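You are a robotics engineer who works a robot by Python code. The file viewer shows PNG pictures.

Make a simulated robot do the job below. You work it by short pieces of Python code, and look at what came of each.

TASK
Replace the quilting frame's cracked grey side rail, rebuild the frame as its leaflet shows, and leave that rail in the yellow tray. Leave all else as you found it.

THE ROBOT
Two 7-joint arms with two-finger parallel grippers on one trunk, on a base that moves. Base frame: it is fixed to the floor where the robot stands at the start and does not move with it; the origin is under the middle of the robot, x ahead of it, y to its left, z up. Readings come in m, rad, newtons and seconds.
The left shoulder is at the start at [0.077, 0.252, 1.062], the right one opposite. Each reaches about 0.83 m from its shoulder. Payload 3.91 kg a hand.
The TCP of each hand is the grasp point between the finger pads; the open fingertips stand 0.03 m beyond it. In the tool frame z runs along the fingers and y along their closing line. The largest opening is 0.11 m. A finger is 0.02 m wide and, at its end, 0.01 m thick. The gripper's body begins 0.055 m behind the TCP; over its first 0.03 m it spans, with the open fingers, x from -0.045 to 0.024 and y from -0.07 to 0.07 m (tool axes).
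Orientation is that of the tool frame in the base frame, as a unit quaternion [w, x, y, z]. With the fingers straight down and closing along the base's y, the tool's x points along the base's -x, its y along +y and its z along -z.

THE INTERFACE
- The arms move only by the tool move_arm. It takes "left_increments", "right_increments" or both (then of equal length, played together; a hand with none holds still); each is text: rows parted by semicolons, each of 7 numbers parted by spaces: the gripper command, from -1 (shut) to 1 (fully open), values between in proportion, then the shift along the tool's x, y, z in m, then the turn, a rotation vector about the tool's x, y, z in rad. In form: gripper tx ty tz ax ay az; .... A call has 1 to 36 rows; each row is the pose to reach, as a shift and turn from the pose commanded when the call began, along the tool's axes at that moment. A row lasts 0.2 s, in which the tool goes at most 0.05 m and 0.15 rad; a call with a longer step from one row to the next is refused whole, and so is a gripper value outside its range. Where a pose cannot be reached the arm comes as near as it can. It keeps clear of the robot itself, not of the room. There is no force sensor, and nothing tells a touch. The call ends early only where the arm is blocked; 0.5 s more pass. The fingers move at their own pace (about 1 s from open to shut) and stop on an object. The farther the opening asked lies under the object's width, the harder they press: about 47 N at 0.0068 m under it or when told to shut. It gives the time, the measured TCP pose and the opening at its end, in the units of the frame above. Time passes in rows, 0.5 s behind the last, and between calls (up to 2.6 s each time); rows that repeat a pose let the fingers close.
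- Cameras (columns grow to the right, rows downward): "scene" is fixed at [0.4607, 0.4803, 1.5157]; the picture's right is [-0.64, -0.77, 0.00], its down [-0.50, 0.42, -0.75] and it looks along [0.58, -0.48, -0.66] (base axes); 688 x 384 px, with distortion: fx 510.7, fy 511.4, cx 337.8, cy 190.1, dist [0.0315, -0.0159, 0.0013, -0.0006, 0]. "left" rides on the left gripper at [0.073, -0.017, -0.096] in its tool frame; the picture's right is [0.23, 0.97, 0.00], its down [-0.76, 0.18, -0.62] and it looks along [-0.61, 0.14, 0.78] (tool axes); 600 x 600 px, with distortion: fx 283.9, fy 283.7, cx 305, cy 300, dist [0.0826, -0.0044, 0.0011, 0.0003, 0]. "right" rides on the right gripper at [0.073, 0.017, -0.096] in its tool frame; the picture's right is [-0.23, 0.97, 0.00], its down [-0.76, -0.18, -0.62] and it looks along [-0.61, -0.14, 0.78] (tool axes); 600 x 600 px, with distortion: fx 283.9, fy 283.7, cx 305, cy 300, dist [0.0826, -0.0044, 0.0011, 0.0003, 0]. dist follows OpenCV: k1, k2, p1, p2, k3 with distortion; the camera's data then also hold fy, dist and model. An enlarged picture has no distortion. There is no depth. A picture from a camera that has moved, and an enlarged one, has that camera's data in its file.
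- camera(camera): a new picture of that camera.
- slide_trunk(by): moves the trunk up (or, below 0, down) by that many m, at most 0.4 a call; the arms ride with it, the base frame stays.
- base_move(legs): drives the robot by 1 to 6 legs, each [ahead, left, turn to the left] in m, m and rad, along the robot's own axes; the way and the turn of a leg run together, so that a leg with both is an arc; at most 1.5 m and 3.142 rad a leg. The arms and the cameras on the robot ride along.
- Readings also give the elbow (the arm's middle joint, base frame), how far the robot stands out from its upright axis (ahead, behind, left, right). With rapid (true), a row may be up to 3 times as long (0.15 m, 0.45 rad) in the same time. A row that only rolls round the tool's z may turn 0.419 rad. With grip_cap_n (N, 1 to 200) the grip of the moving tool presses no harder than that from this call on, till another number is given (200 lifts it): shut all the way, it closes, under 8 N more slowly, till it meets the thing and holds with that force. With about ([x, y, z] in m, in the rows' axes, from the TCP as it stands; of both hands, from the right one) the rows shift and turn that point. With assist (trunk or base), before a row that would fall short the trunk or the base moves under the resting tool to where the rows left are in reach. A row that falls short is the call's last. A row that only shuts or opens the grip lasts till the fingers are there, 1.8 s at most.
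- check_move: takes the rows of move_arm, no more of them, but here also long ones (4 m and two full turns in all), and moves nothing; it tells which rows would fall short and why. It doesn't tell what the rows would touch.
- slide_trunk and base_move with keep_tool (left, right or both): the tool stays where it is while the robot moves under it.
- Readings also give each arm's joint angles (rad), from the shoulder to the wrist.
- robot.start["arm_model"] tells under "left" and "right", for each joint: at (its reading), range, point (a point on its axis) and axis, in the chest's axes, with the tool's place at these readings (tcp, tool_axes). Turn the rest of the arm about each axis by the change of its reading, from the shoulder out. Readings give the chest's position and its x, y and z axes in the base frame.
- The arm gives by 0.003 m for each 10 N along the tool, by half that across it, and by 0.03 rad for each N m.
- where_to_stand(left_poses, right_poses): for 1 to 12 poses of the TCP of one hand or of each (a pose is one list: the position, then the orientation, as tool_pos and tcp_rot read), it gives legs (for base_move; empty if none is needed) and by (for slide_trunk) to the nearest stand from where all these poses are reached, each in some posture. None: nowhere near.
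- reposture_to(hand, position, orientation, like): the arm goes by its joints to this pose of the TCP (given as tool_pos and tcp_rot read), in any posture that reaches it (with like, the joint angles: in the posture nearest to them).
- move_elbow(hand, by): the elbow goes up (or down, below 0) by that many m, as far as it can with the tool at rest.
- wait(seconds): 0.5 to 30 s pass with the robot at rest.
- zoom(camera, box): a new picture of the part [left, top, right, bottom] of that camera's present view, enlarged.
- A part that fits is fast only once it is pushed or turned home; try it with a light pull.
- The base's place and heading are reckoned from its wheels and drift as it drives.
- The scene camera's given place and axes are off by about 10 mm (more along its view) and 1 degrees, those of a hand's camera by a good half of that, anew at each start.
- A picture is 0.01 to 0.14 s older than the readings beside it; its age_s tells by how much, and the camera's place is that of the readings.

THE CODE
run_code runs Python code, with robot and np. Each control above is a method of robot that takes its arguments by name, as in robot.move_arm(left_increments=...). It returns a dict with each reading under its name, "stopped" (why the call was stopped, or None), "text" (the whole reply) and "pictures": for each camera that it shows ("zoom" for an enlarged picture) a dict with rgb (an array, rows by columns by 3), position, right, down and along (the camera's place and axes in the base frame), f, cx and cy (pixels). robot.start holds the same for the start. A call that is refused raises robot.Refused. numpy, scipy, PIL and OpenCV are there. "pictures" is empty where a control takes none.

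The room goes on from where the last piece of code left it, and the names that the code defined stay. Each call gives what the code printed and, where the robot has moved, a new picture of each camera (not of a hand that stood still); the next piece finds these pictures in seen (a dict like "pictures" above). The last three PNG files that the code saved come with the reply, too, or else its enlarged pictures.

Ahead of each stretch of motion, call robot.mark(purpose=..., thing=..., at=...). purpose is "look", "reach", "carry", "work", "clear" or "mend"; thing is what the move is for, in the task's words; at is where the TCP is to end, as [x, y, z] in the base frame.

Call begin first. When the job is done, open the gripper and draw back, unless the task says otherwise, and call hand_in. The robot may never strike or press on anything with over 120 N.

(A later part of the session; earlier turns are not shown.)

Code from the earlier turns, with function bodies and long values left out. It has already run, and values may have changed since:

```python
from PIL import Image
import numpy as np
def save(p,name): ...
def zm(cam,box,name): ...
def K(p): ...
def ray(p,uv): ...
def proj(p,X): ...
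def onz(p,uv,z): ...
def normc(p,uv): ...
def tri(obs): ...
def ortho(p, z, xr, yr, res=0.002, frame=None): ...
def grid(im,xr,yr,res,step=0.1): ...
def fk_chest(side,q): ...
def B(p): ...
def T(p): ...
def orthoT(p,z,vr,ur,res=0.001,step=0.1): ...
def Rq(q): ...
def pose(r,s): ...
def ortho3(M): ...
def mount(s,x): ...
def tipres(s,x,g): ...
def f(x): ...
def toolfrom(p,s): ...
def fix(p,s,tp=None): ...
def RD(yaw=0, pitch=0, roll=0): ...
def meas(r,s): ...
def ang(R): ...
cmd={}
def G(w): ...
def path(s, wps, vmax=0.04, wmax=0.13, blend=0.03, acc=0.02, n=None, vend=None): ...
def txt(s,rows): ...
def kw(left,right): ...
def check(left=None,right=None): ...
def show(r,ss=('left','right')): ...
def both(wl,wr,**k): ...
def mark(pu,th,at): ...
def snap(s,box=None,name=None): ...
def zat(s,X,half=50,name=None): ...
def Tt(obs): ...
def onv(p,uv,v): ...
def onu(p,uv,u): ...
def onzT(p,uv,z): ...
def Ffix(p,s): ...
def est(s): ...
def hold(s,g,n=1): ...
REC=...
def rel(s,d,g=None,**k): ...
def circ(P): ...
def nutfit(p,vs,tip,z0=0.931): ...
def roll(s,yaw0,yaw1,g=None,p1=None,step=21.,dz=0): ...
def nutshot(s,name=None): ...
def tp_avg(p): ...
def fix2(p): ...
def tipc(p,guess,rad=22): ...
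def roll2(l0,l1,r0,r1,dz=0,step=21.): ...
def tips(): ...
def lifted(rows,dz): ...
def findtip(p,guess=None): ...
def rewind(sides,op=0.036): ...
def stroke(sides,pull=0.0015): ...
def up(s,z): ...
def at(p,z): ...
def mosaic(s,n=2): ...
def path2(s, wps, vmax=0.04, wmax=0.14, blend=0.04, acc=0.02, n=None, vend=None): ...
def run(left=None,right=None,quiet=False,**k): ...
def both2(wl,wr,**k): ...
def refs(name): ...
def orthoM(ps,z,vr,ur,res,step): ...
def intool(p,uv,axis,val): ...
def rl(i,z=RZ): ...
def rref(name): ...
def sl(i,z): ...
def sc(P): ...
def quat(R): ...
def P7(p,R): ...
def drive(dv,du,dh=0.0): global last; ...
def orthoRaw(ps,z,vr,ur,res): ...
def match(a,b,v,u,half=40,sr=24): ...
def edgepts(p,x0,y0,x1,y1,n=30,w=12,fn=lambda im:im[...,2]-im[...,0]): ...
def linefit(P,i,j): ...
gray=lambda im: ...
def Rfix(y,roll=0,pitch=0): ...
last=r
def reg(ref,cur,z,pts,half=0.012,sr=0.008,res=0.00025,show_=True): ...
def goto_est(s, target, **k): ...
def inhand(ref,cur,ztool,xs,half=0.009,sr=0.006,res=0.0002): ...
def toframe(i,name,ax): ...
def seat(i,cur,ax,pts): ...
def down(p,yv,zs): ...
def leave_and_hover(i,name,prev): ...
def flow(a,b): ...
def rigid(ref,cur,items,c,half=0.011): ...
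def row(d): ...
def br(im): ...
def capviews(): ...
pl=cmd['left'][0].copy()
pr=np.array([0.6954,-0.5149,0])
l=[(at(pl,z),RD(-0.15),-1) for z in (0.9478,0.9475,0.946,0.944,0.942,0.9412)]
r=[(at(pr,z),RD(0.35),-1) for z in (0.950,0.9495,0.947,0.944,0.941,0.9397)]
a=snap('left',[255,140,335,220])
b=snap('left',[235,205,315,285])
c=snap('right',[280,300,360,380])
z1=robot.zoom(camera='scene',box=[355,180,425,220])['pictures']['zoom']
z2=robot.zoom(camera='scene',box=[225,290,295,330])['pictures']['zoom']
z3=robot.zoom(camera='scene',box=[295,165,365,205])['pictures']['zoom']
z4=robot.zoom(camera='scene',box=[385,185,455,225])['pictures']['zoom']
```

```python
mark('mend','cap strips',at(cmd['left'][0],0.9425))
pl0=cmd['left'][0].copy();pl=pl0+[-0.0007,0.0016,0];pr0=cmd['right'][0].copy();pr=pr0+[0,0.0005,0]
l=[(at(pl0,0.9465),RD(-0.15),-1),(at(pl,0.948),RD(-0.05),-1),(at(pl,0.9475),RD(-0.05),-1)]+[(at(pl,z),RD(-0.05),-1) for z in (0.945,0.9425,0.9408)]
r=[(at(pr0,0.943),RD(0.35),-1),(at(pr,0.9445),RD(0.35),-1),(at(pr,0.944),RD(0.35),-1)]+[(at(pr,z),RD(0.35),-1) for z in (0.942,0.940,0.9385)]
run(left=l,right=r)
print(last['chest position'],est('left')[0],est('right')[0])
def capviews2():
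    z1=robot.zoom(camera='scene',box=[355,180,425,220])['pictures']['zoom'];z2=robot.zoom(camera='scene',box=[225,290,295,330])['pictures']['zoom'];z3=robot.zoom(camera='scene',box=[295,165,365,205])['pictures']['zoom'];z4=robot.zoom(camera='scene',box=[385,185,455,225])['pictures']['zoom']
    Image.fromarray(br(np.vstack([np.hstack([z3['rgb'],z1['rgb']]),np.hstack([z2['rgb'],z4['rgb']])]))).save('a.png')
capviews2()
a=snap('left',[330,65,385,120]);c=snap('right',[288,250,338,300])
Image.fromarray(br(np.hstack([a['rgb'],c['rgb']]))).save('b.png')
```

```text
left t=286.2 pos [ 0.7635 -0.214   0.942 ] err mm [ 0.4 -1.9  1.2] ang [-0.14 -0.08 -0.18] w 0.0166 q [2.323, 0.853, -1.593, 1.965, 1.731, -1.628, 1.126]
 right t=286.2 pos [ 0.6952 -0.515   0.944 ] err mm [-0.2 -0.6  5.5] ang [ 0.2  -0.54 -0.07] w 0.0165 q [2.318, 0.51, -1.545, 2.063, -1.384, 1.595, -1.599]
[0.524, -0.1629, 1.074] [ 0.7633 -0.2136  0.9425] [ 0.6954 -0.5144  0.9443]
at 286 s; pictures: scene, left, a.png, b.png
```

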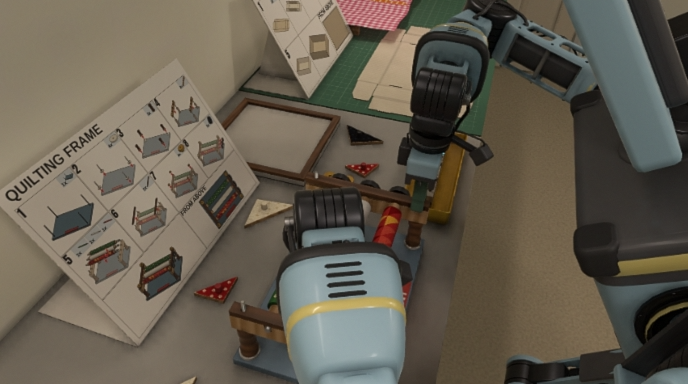

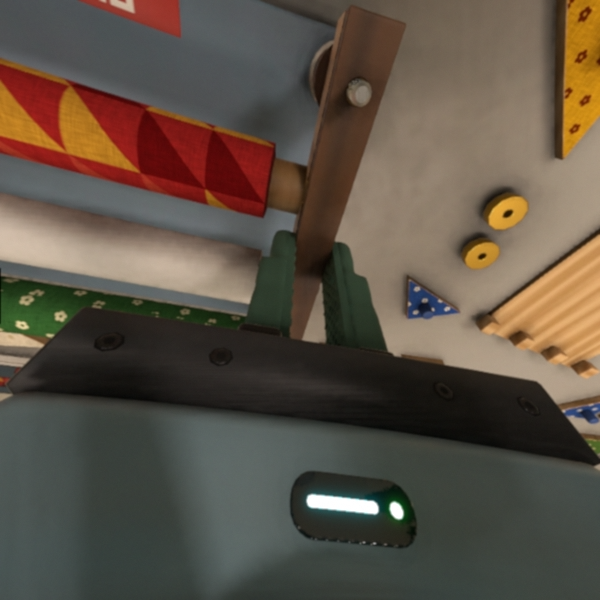

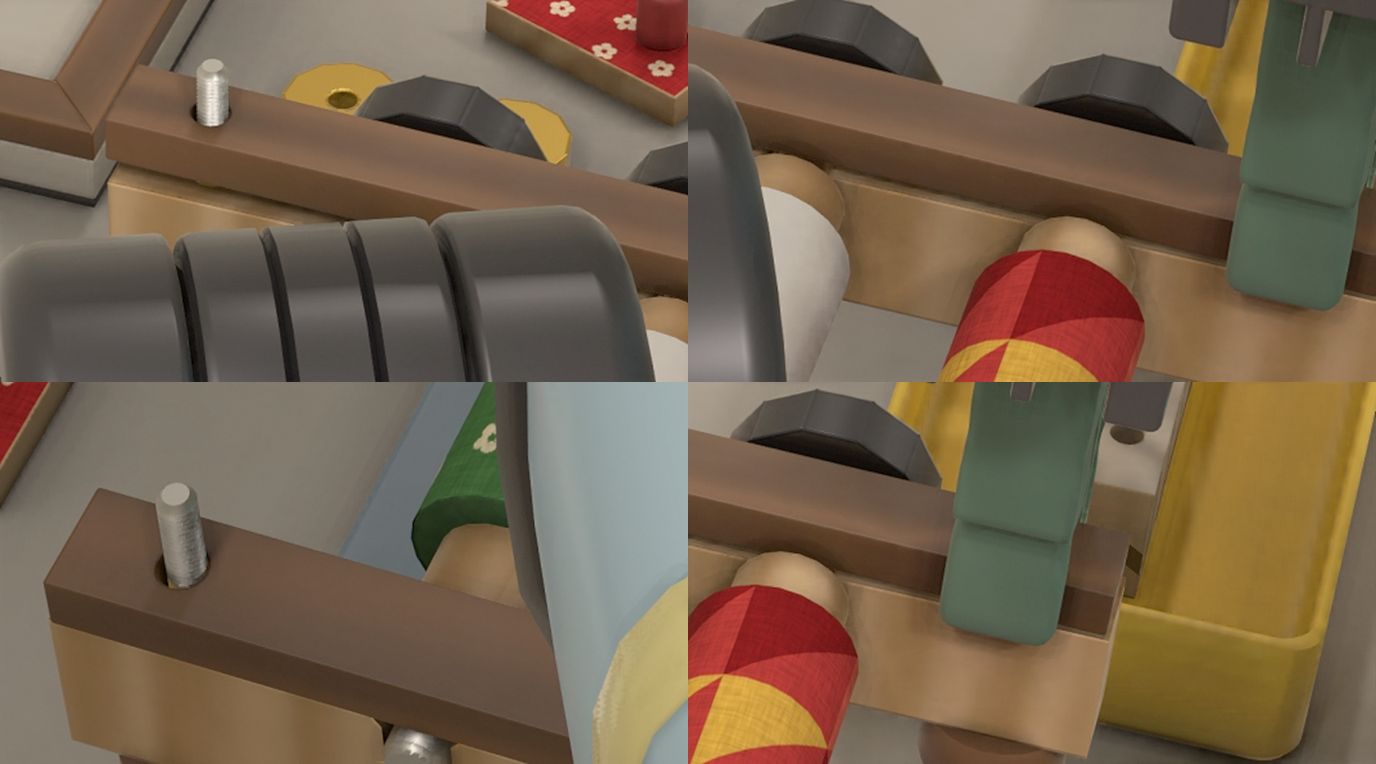

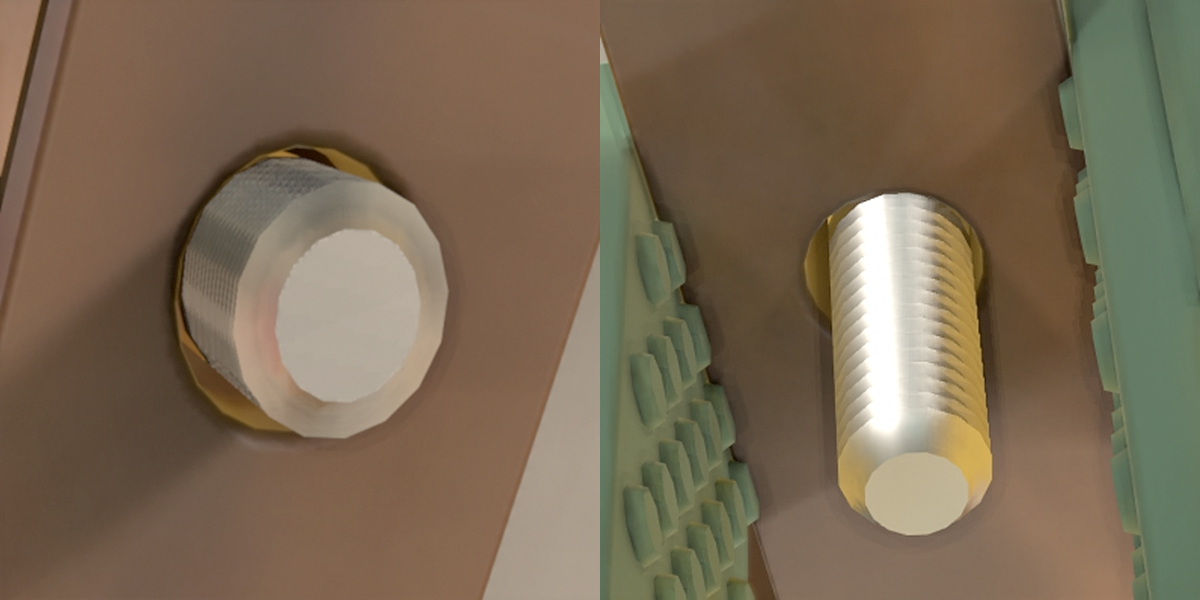

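```python
mark('clear','cap strips',at(cmd['left'][0],0.945))
l=[(up('left',0.9425),cmd['left'][1],-1),(up('left',0.9425),cmd['left'][1],G(0.032))]
r=[(up('right',0.9425),cmd['right'][1],-1),(up('right',0.9425),cmd['right'][1],G(0.032))]
run(left=l,right=r)
capviews2()
a=snap('left',[290,40,410,160]);c=snap('right',[250,200,370,320])
Image.fromarray(br(np.hstack([a['rgb'],c['rgb']]))).save('b.png')
```

```text
left t=287.0 pos [ 0.7646 -0.2124  0.9422] err mm [ 1.5 -0.2 -0.3] ang [-0.18 -0.19 -0.18] w 0.0316 q [2.325, 0.855, -1.593, 1.963, 1.733, -1.632, 1.122]
 right t=287.0 pos [ 0.6947 -0.515   0.9446] err mm [-0.7 -0.6  2.1] ang [ 0.08 -0.14 -0.07] w 0.0314 q [2.32, 0.51, -1.543, 2.058, -1.374, 1.6, -1.602]
at 287 s; pictures: scene, right, left, a.png, b.png
```

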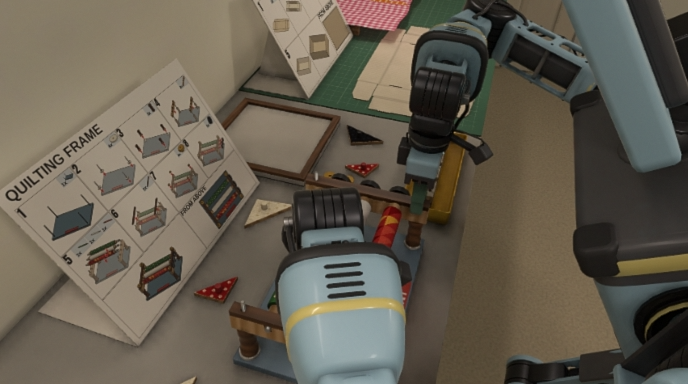

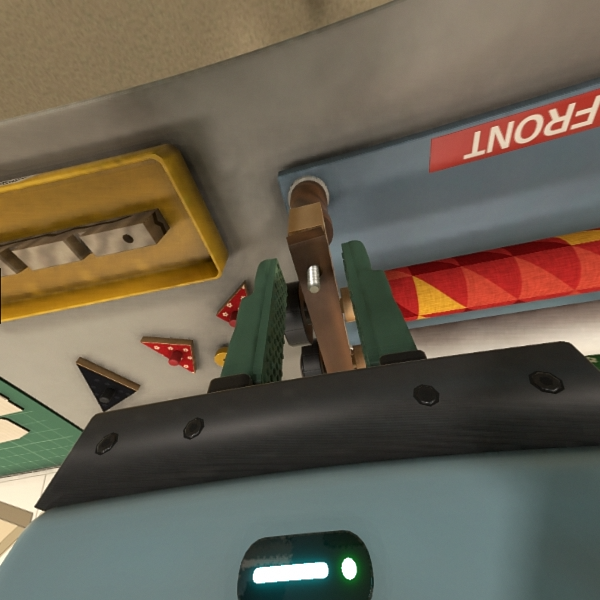

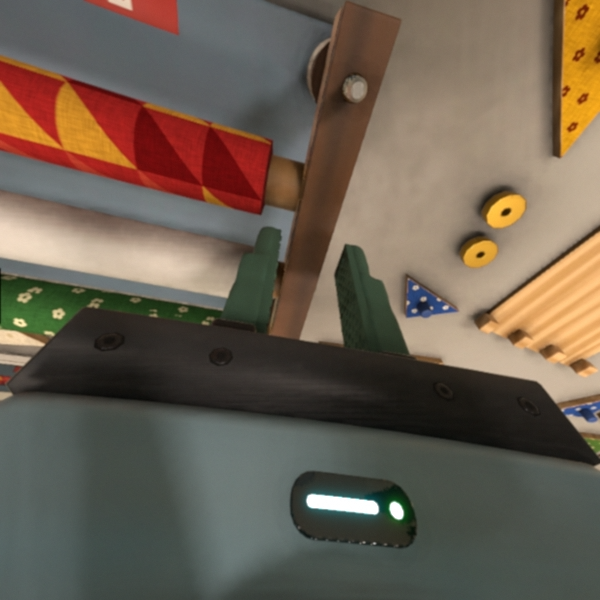

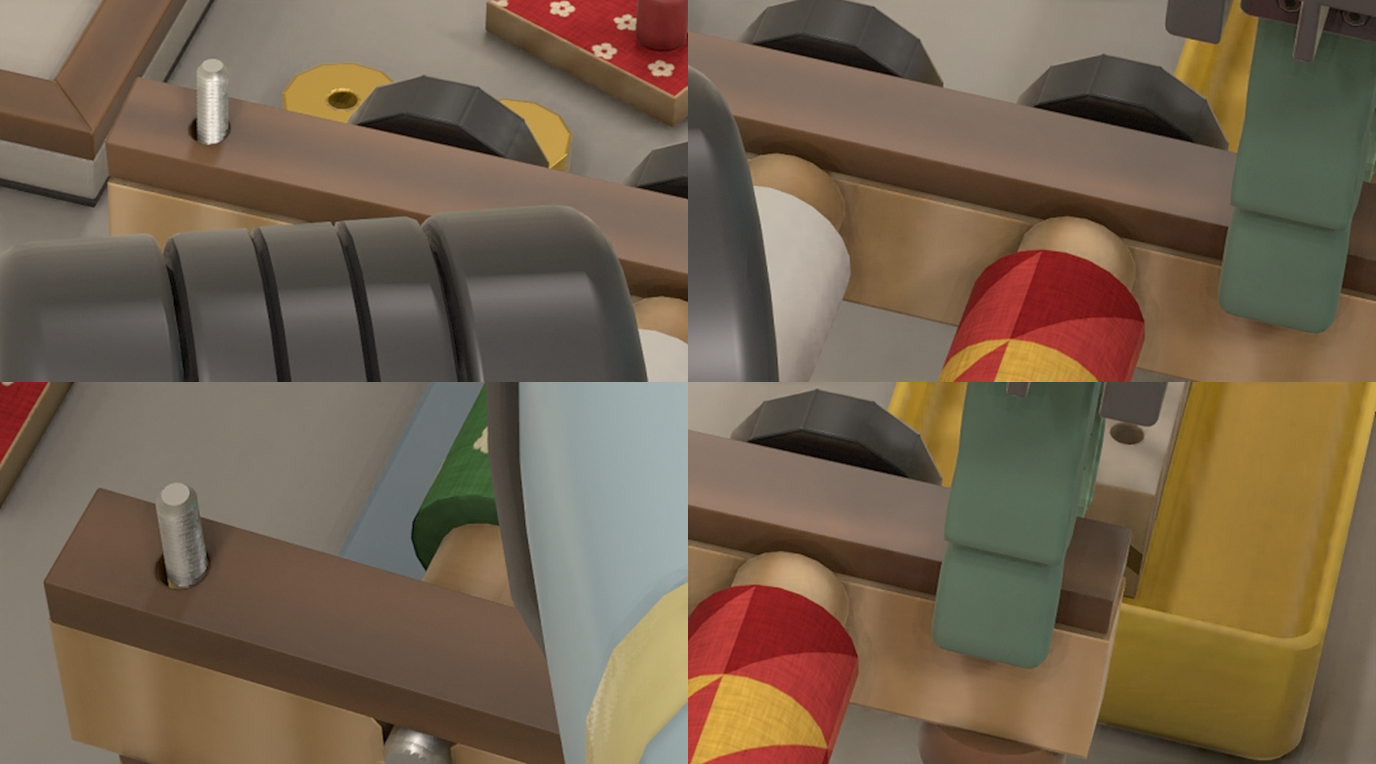

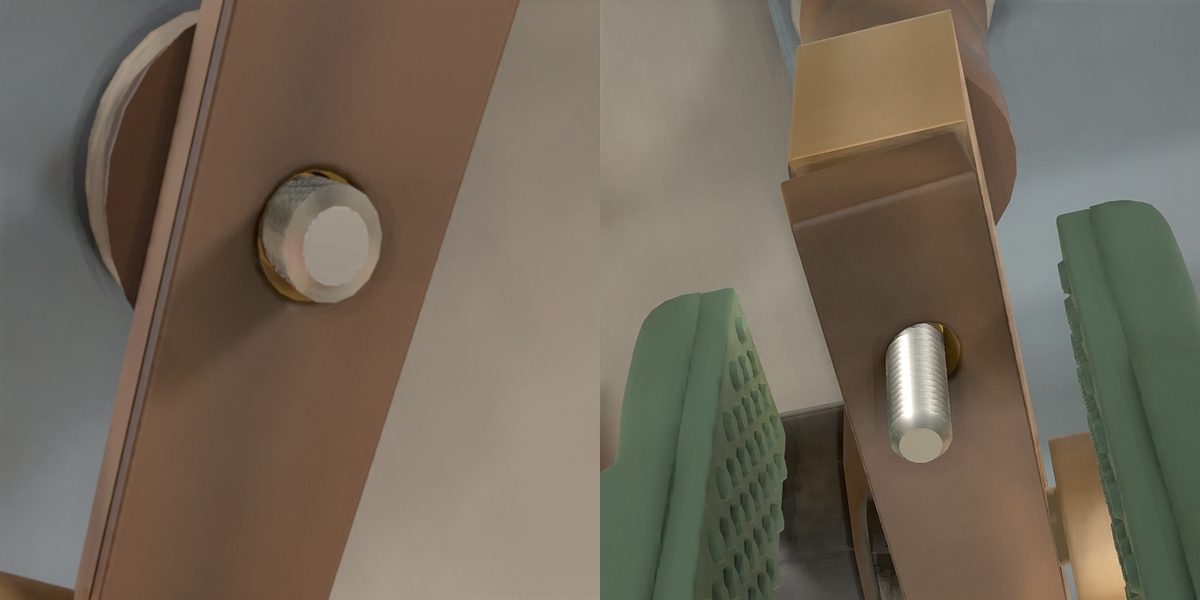

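```python
a=snap('right',[275,195,345,265]);b=snap('right',[270,270,360,360]);c=snap('right',[280,310,350,380])
Image.fromarray(br(np.hstack([a['rgb'],b['rgb'],c['rgb']]))).save('b.png')
capviews2()
```

```text
at 287 s; pictures: b.png, a.png
```

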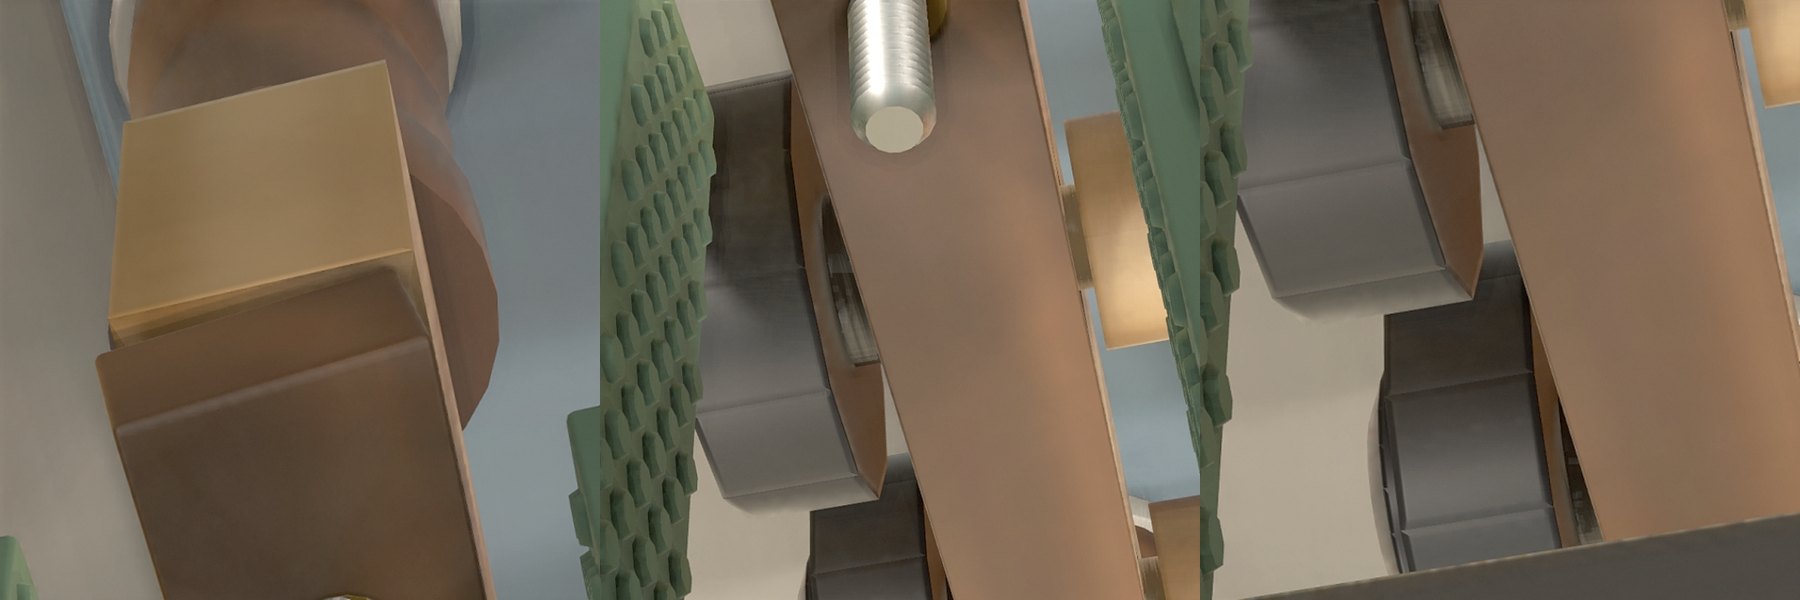

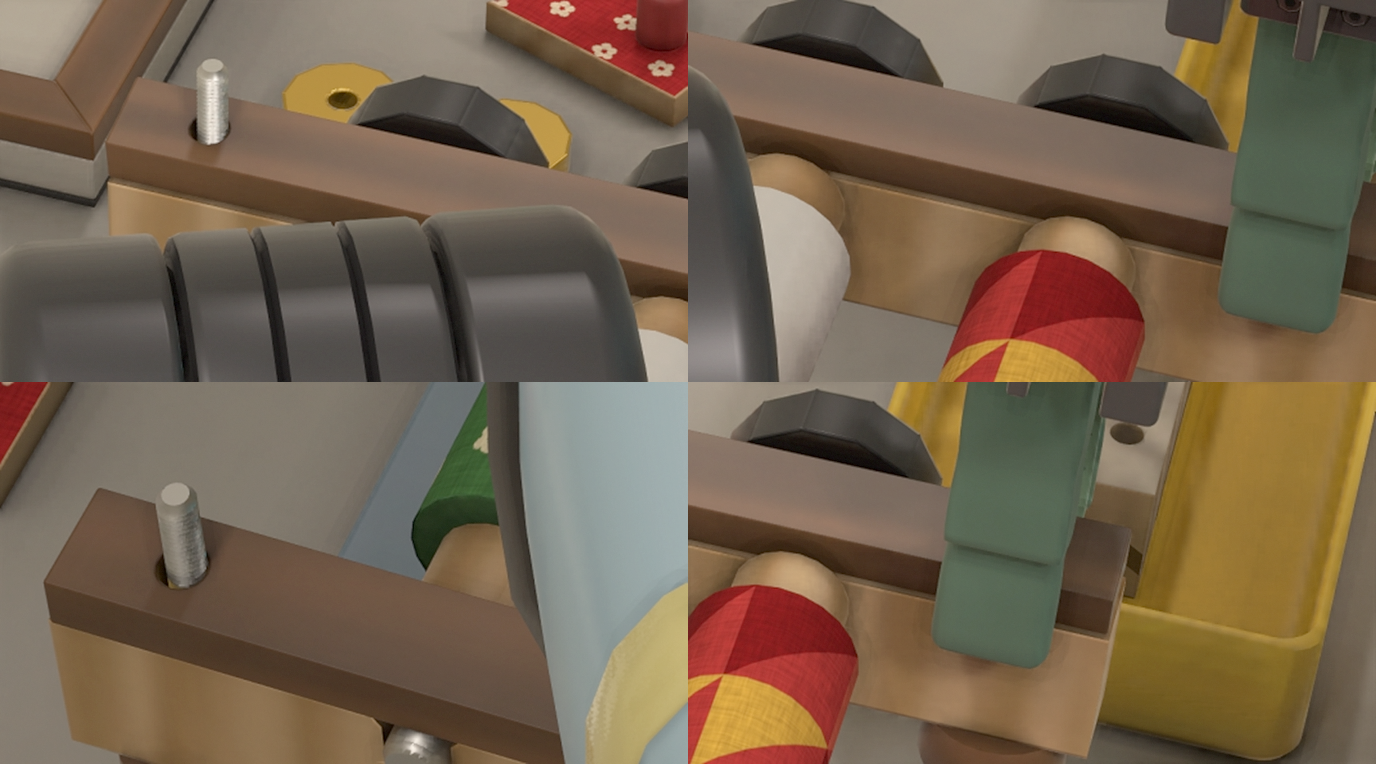

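```python
mark('mend','right cap strip',at(cmd['right'][0],0.9425))
pr=cmd['right'][0]+[-0.0005,0.0012,0]
r=[(at(pr,0.9415),RD(0.5),G(0.028)),(at(pr,0.9415),RD(0.5),-1),(at(pr,0.9415),RD(0.5),-1),(at(pr,0.940),RD(0.5),-1),(at(pr,0.939),RD(0.5),-1)]
run(right=r)
a=snap('right',[275,195,345,265]);b=snap('right',[270,250,360,340]);c=snap('right',[280,310,350,380])
Image.fromarray(br(np.hstack([a['rgb'],b['rgb'],c['rgb']]))).save('b.png')
capviews2();print(est('right')[0])
```

```text
right t=288.3 pos [ 0.6938 -0.5145  0.9441] err mm [-1.1 -1.3  5.1] ang [ 0.    0.   -0.07] w 0.0164 q [2.316, 0.508, -1.543, 2.059, -1.375, 1.599, -1.599]
[ 0.6945 -0.5137  0.944 ]
at 288 s; pictures: scene, right, b.png, a.png
```

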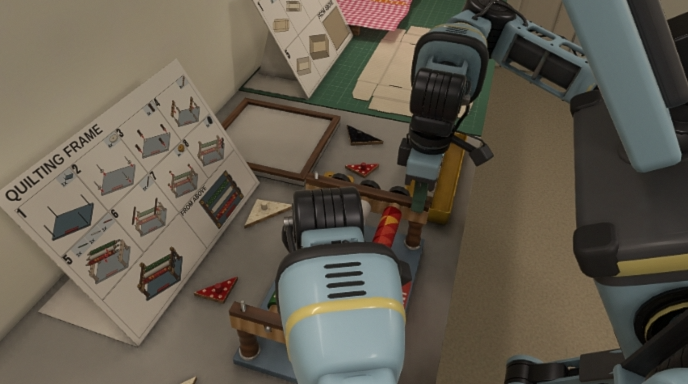

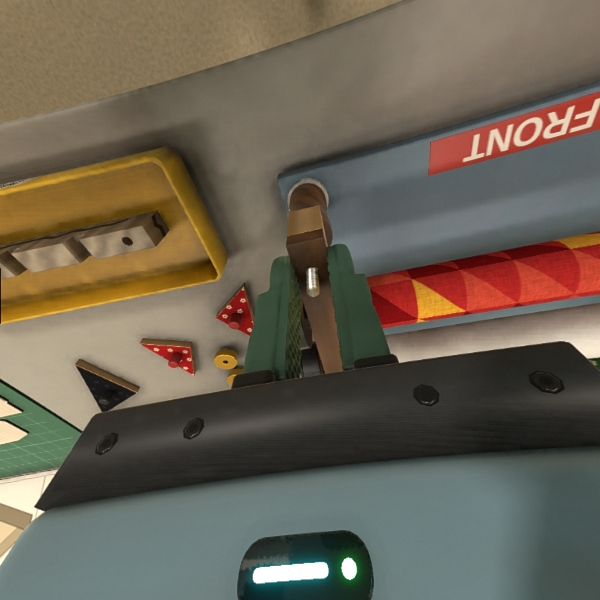

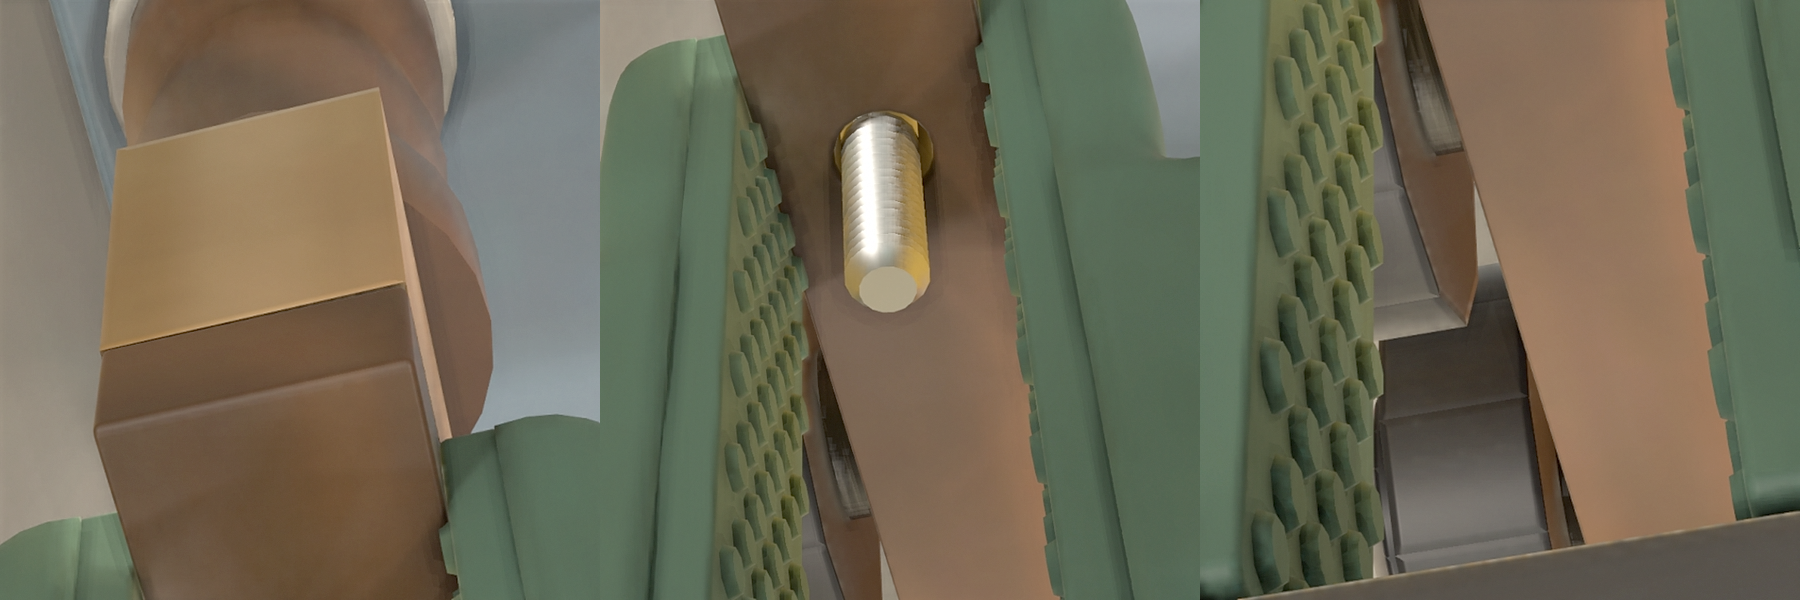

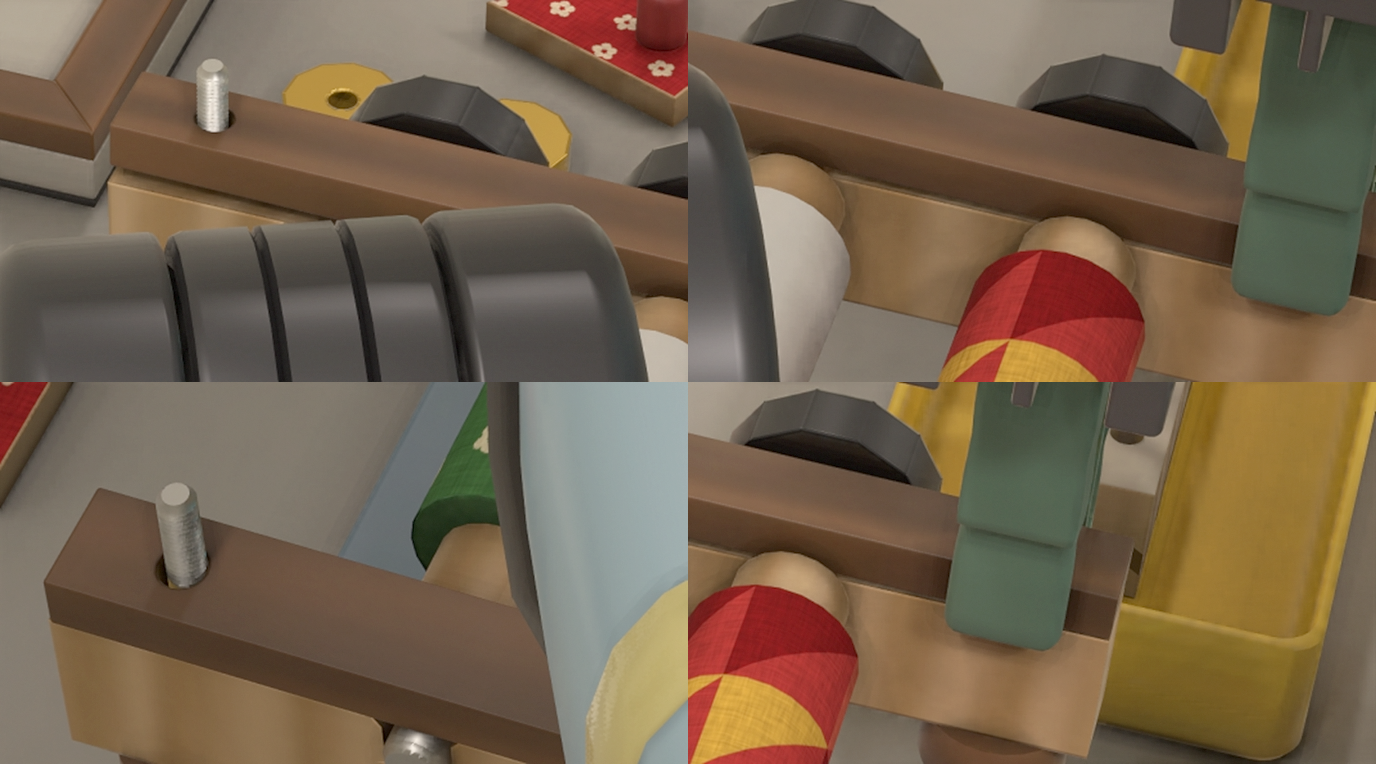

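```python
pr=cmd['right'][0].copy()
r=[(at(pr,0.940),RD(1.0),-1),(at(pr,0.9415),RD(1.0),-1),(at(pr,0.9415),RD(1.0),G(0.032))]
run(right=r)
a=snap('right',[275,195,345,265]);b=snap('right',[270,250,360,340]);c=snap('right',[280,310,350,380])
Image.fromarray(br(np.hstack([a['rgb'],b['rgb'],c['rgb']]))).save('b.png')
capviews2();print(est('right')[0])
```

```text
right t=289.2 pos [ 0.6939 -0.5146  0.9441] err mm [-1.  -1.4  2.6] ang [0.   0.   0.65] w 0.0318 q [2.314, 0.508, -1.541, 2.059, -1.375, 1.6, -1.611]
[ 0.6946 -0.514   0.9436]
at 289 s; pictures: scene, right, b.png, a.png
```

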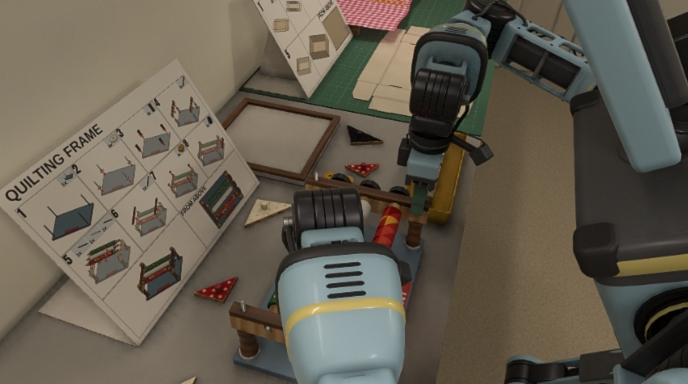

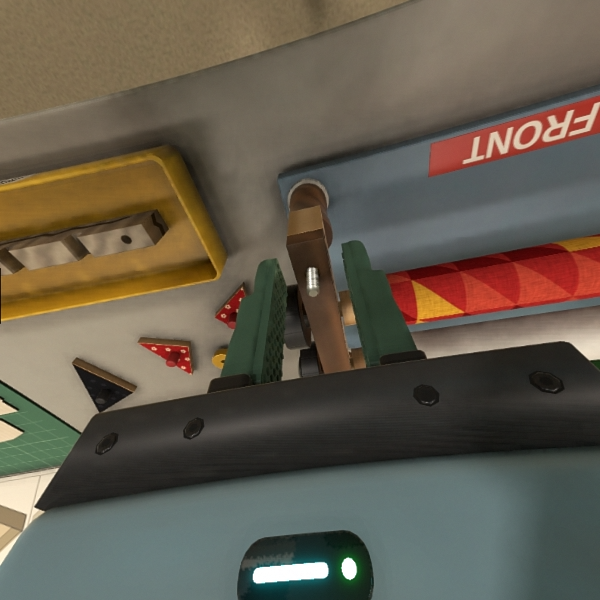

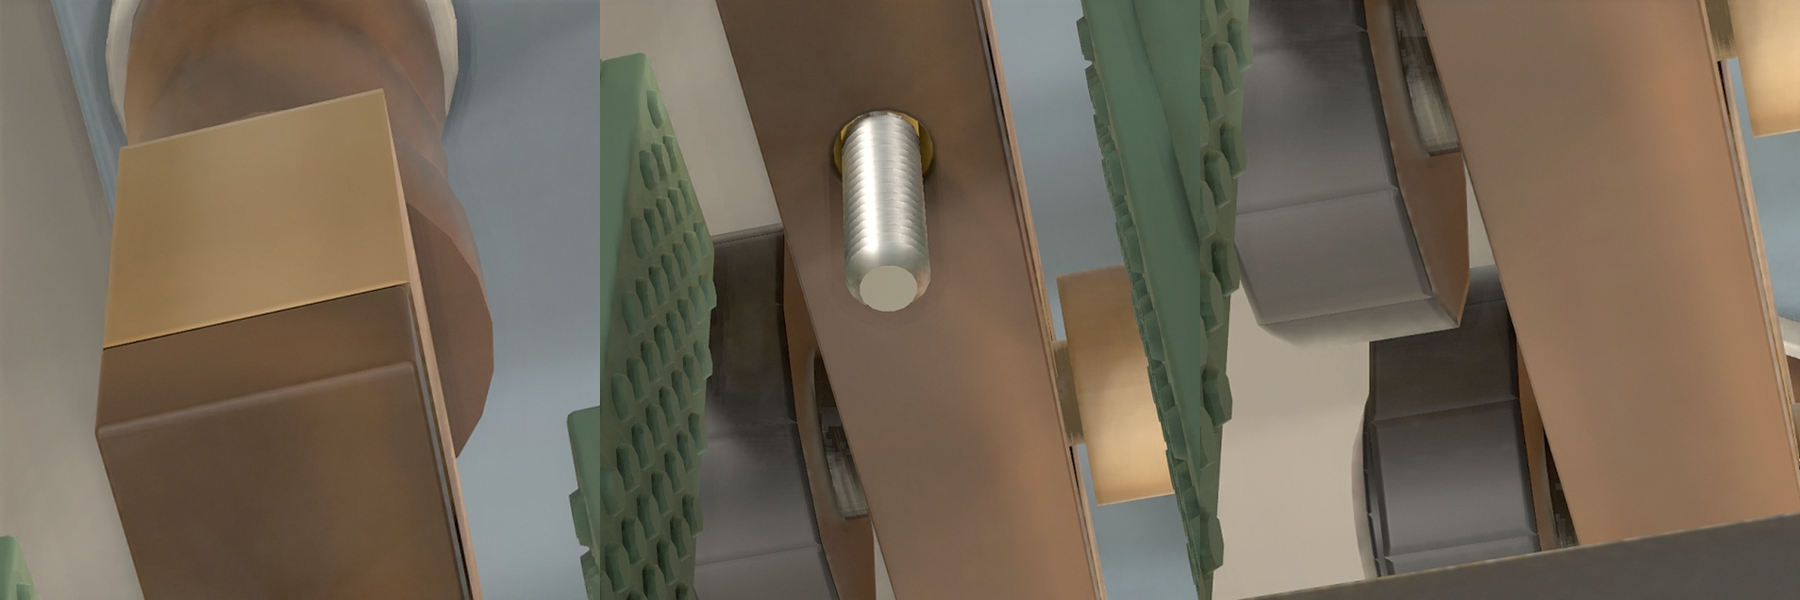

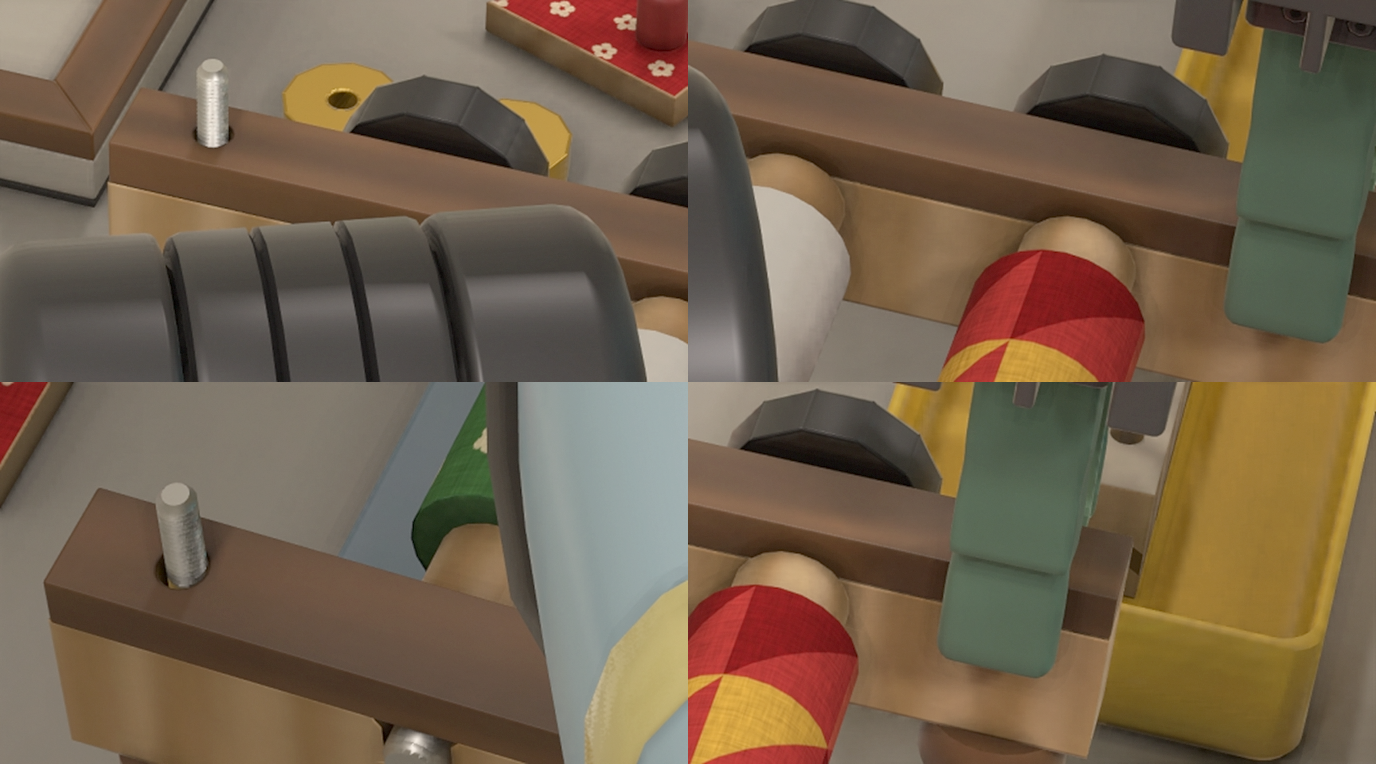

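```python
for k in ['nutFL','nutFR','nutFL2','nutFR2','hovFL','hovFR','NL0','NR0','nutBL2','nutBR2','hovBL','hovBR','NL1','NR1']:
    x=REC[k];print(k,list(x.keys()),x.get('cmd'),T(toolfrom(x['z'],x['z']['side'])[0]) if 'z' in x else None, T(x['z']['tool'][0]) if 'z' in x else None,x['z'].get('w') if 'z' in x else None)
ims=[REC[k]['z']['rgb'][::2,::2] for k in ['NL0','hovFL','NL1','hovBL','NR0','hovFR','NR1','hovBR']]
Image.fromarray(np.vstack([np.hstack(ims[:4]),np.hstack(ims[4:])])).save('a.png')
NP={'NL0':np.array([0.7855,-0.0485]),'NL1':np.array([0.7464,-0.052]),'NR0':np.array([0.9024,-0.657]),'NR1':np.array([0.8613,-0.6568])}
OFF={'left':np.array([0.0005,0.0003,0.0005]),'right':np.array([-0.001,0.0002,0.0015])}
def tonut(s,k,z=0.868):
    p=at(NP[k],0)-OFF[s];p0=cmd[s][0]
    return [(at(p0,0.992),None,None),(at(p,0.992)*0.85+at(p0,0.992)*0.15,0,G(0.04)),(at(p,0.93),0,G(0.04)),(at(p,z),0,G(0.04))]
l,r=both2(tonut('left','NL0'),tonut('right','NR0'),blend=0.03)
print(len(l));check(l,r)
for a,b in zip(l,r): print(a[0].round(3),b[0].round(3))
```

```text
nutFL ['cmd', 'est', 'z'] [ 0.6953 -0.2158  0.9505] [ 0.6959 -0.2159  0.9496] [ 0.696  -0.2154  0.9508] 0.0265
nutFR ['cmd', 'est', 'z'] [ 0.695  -0.5154  0.9505] [ 0.6967 -0.5148  0.952 ] [ 0.6958 -0.5154  0.9516] 0.0267
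nutFL2 ['cmd', 'est', 'z'] [ 0.6938 -0.2153  0.9592] [ 0.6943 -0.2152  0.9591] [ 0.6963 -0.2137  0.9605] 0.0265
nutFR2 ['cmd', 'est', 'z'] [ 0.6934 -0.5148  0.9595] [ 0.6944 -0.5134  0.9619] [ 0.6949 -0.5155  0.9614] 0.0261
hovFL ['cmd', 'z'] [ 0.6938 -0.2153  0.978 ] [ 0.6964 -0.2137  0.9778] [ 0.6964 -0.2144  0.9767] 0.0265
hovFR ['cmd', 'z'] [ 0.6934 -0.5148  0.978 ] [ 0.6941 -0.5135  0.9788] [ 0.6944 -0.5149  0.9797] 0.0261
NL0 ['cmd', 'z'] [ 0.785 -0.05   0.832] [ 0.7857 -0.0497  0.8324] [ 0.7862 -0.05    0.832 ] 0.0402
NR0 ['cmd', 'z'] [ 0.903  -0.658   0.8315] [ 0.9032 -0.6583  0.8317] [ 0.9031 -0.6583  0.8323] 0.04
nutBL2 ['cmd', 'z'] [ 0.8825 -0.2162  0.959 ] [ 0.884  -0.2162  0.9607] [ 0.886  -0.2167  0.9609] 0.0265
nutBR2 ['cmd', 'z'] [ 0.8833 -0.516   0.959 ] [ 0.8828 -0.5161  0.9605] [ 0.8835 -0.5165  0.9588] 0.0247
hovBL ['cmd', 'z'] [ 0.8825 -0.2162  0.978 ] [ 0.8854 -0.2162  0.9785] [ 0.8845 -0.2154  0.9772] 0.0265
hovBR ['cmd', 'z'] [ 0.8833 -0.516   0.978 ] [ 0.8836 -0.5162  0.9788] [ 0.8834 -0.5153  0.9779] 0.0247
NL1 ['cmd', 'z'] [ 0.745  -0.055   0.8317] [ 0.7474 -0.0531  0.8314] [ 0.7471 -0.0537  0.8308] 0.0407
NR1 ['cmd', 'z'] [ 0.863  -0.658   0.8317] [ 0.8636 -0.6568  0.8342] [ 0.8621 -0.6583  0.8321] 0.0397
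12
every row is in reach
[ 0.763 -0.212  0.95 ] [ 0.695 -0.513  0.952]
[ 0.763 -0.212  0.969] [ 0.698 -0.515  0.981]
[ 0.766 -0.195  0.991] [ 0.726 -0.535  0.992]
[ 0.77  -0.164  0.992] [ 0.757 -0.556  0.992]
[ 0.774 -0.133  0.992] [ 0.788 -0.578  0.992]
[ 0.778 -0.102  0.992] [ 0.82  -0.599  0.992]
[ 0.782 -0.074  0.982] [ 0.851 -0.621  0.992]
[ 0.784 -0.059  0.955] [ 0.879 -0.64   0.976]
[ 0.785 -0.051  0.925] [ 0.895 -0.652  0.944]
[ 0.785 -0.049  0.895] [ 0.903 -0.657  0.908]
[ 0.785 -0.049  0.875] [ 0.903 -0.657  0.879]
[ 0.785 -0.049  0.868] [ 0.903 -0.657  0.868]
at 289 s; pictures: scene, a.png
```

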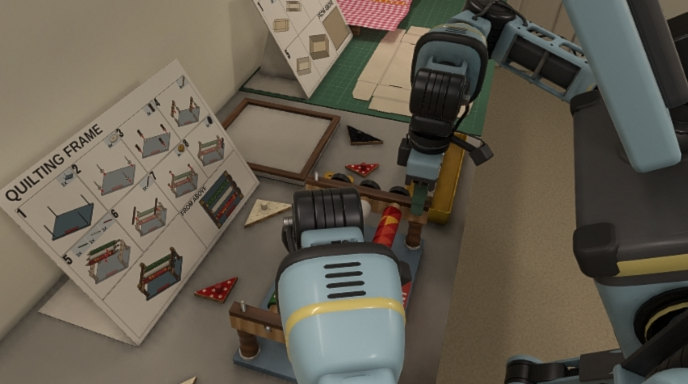

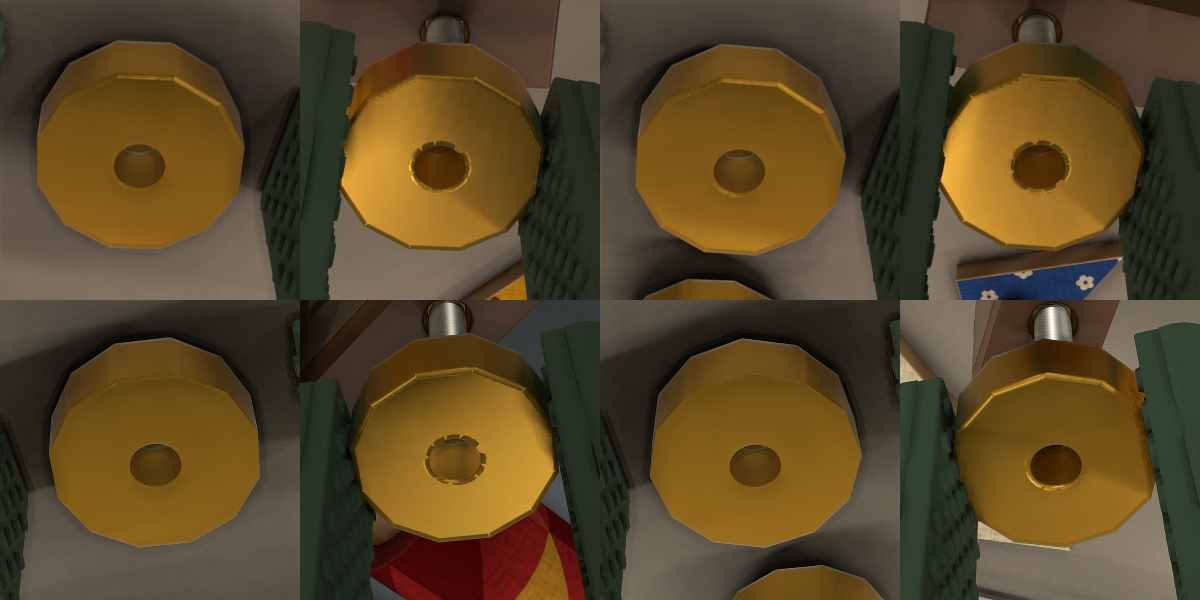

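```python
mark('reach','brass nuts',at(NP['NL0'],0.832))
run(left=l,right=r)
def nutat(s,xy,name=None,half=40):
    return zat(s,at(xy,0.8135),half)
pa=nutat('left',NP['NL0']);pb=nutat('right',NP['NR0'])
Image.fromarray(np.hstack([pa['rgb'],pb['rgb']])).save('a.png')
print(est('left')[0],est('right')[0])
print(last['left joints allow a turn about the tool\'s z of'],last['right joints allow a turn about the tool\'s z of'])
```

```text
left t=292.1 pos [ 0.7854 -0.0488  0.8691] err mm [ 0.4 -0.   1.1] ang [ 0.    0.   -0.18] w 0.0399 q [2.208, 1.173, -1.682, 1.824, 1.588, -1.524, 0.66]
 right t=292.1 pos [ 0.9007 -0.6585  0.8681] err mm [-2.7 -1.3  0.1] ang [ 0.    0.   -0.29] w 0.0399 q [2.15, 0.578, -1.62, 1.318, -1.545, 1.538, -2.412]
[ 0.7859 -0.0478  0.8688] [ 0.9003 -0.6586  0.8684]
[3.665, -2.269] [5.411, -0.524]
at 292 s; pictures: scene, right, left, a.png
```

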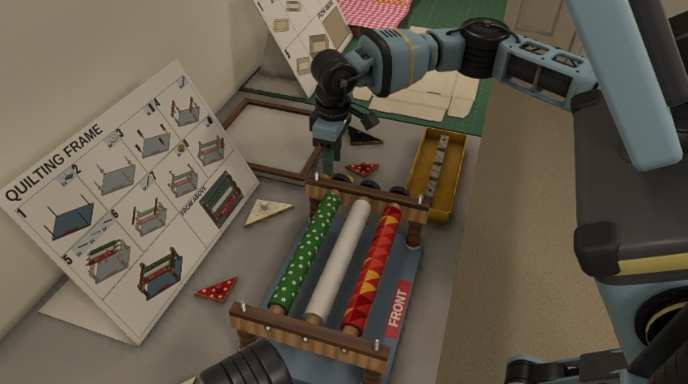

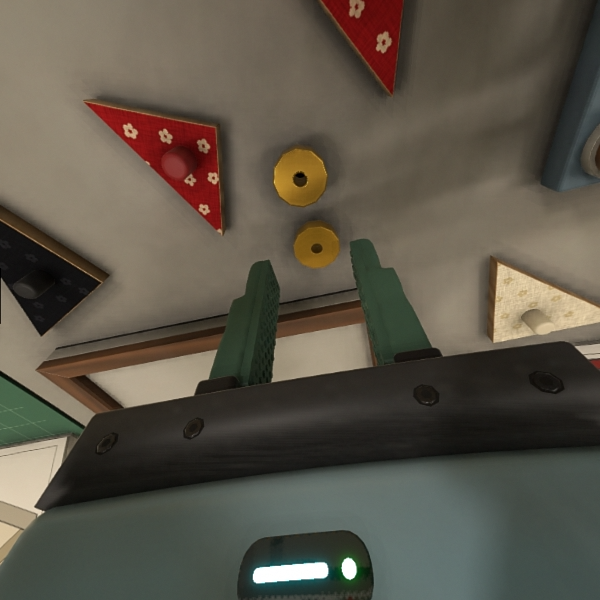

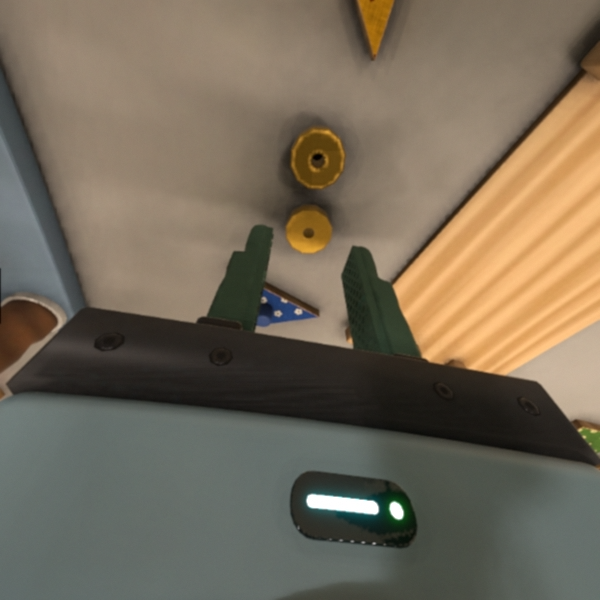

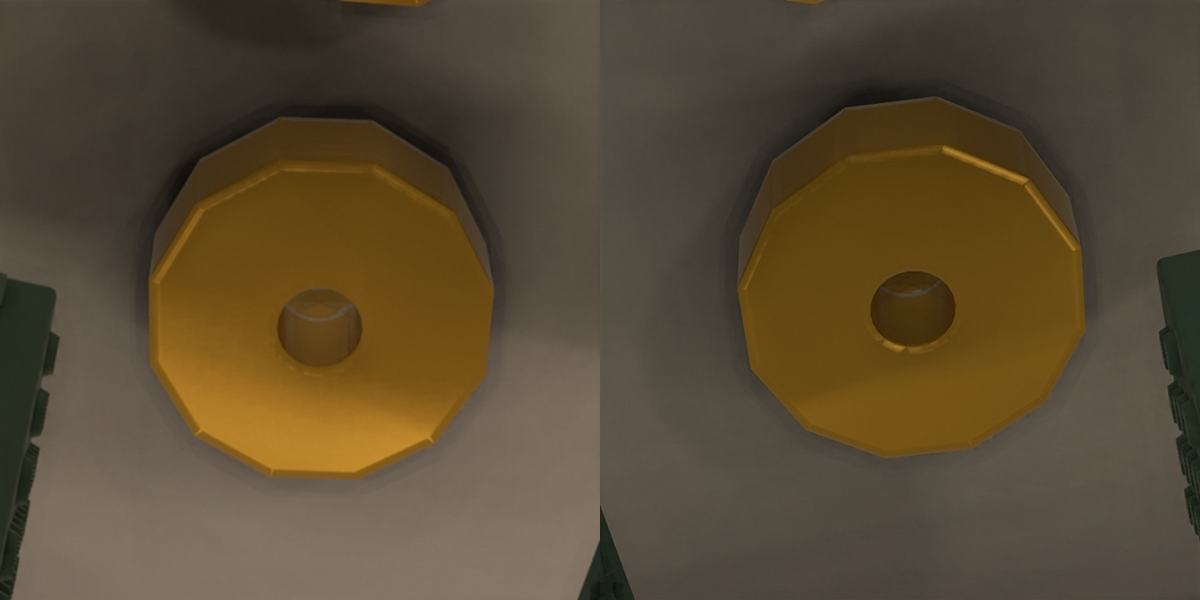

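```python
VL=np.array([(275,163),(377,166),(456,211),(493,292),(487,375),(434,443),(360,478),(271,475),(195,436),(151,365),(151,280),(199,206)],float)
VR=np.array([(845,155),(942,147),(1030,180),(1080,249),(1085,332),(1047,402),(975,447),(887,458),(806,431),(752,370),(738,289),(772,211)],float)-[600,0]
for s,p,V,h in (('left',pa,VL,(319.5,327)),('right',pb,VR,(313,309))):
    t=est(s)[0]
    for zt in (0.810,0.8135):
        P=intool(p,V,2,t[2]-zt);c,rr=circ(P);H=intool(p,np.array([h],float),2,t[2]-zt)[0]
        print(s,zt,'poly c',(np.array(c)*1000).round(2),'r',round(rr*1000,2),'hole',(H*1000).round(2))
for k,h in (('NL0',(279,332)),('NR0',(311,330)),('hovFL',(280,334)),('hovFR',(310,322)),('hovBL',(281,333)),('hovBR',(312,331))):
    p=REC[k]['z']
    print(k,[(intool(p,np.array([h],float),2,v)[0]*1000).round(2) for v in (0.022,0.0185)])
```

```text
left 0.81 poly c [-2.49  0.45] r 14.0 hole [-2.42  0.31 58.78]
left 0.8135 poly c [-0.88  0.03] r 13.69 hole [-0.81 -0.1  55.28]
right 0.81 poly c [-5.14  2.18] r 14.03 hole [-5.09  2.23 58.36]
right 0.8135 poly c [-3.27  2.46] r 13.71 hole [-3.23  2.51 54.86]
NL0 [array([-2.81,  0.5 , 22.  ]), array([-0.7 , -0.05, 18.5 ])]
NR0 [array([-2.4 , -0.09, 22.  ]), array([-0.04,  0.35, 18.5 ])]
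hovFL [array([-2.94,  0.6 , 22.  ]), array([-0.82,  0.05, 18.5 ])]
hovFR [array([-1.78, -0.03, 22.  ]), array([ 0.56,  0.41, 18.5 ])]
hovBL [array([-2.85,  0.65, 22.  ]), array([-0.73,  0.1 , 18.5 ])]
hovBR [array([-2.51, -0.06, 22.  ]), array([-0.15,  0.37, 18.5 ])]
at 292 s; pictures: none, as the robot has not moved
```

```python
pl=cmd['left'][0]+[0,0,0];pr=cmd['right'][0]+[0.0027,0.0018,0]
l,r=both2([(at(pl,0.8315),0,G(0.04))],[(at(pr,0.855),0,G(0.04)),(at(pr,0.8315),0,G(0.04))],vmax=0.015,acc=0.008)
run(left=l,right=r)
o=tips();print(est('left')[0],est('right')[0])
```

```text
left t=293.6 pos [ 0.7854 -0.0506  0.831 ] err mm [ 0.4 -1.8 -0.5] ang [ 0.    0.   -0.18] w 0.0399 q [2.131, 1.164, -1.7, 1.817, 1.539, -1.447, 0.667]
 right t=293.6 pos [ 0.9043 -0.6559  0.8339] err mm [-1.8 -0.5  2.4] ang [ 0.    0.   -0.29] w 0.0399 q [2.093, 0.557, -1.634, 1.285, -1.578, 1.482, -2.423]
[ 0.7856 -0.05    0.8317] [ 0.9045 -0.6561  0.8339]
at 294 s; pictures: scene, right, left, a.png
```

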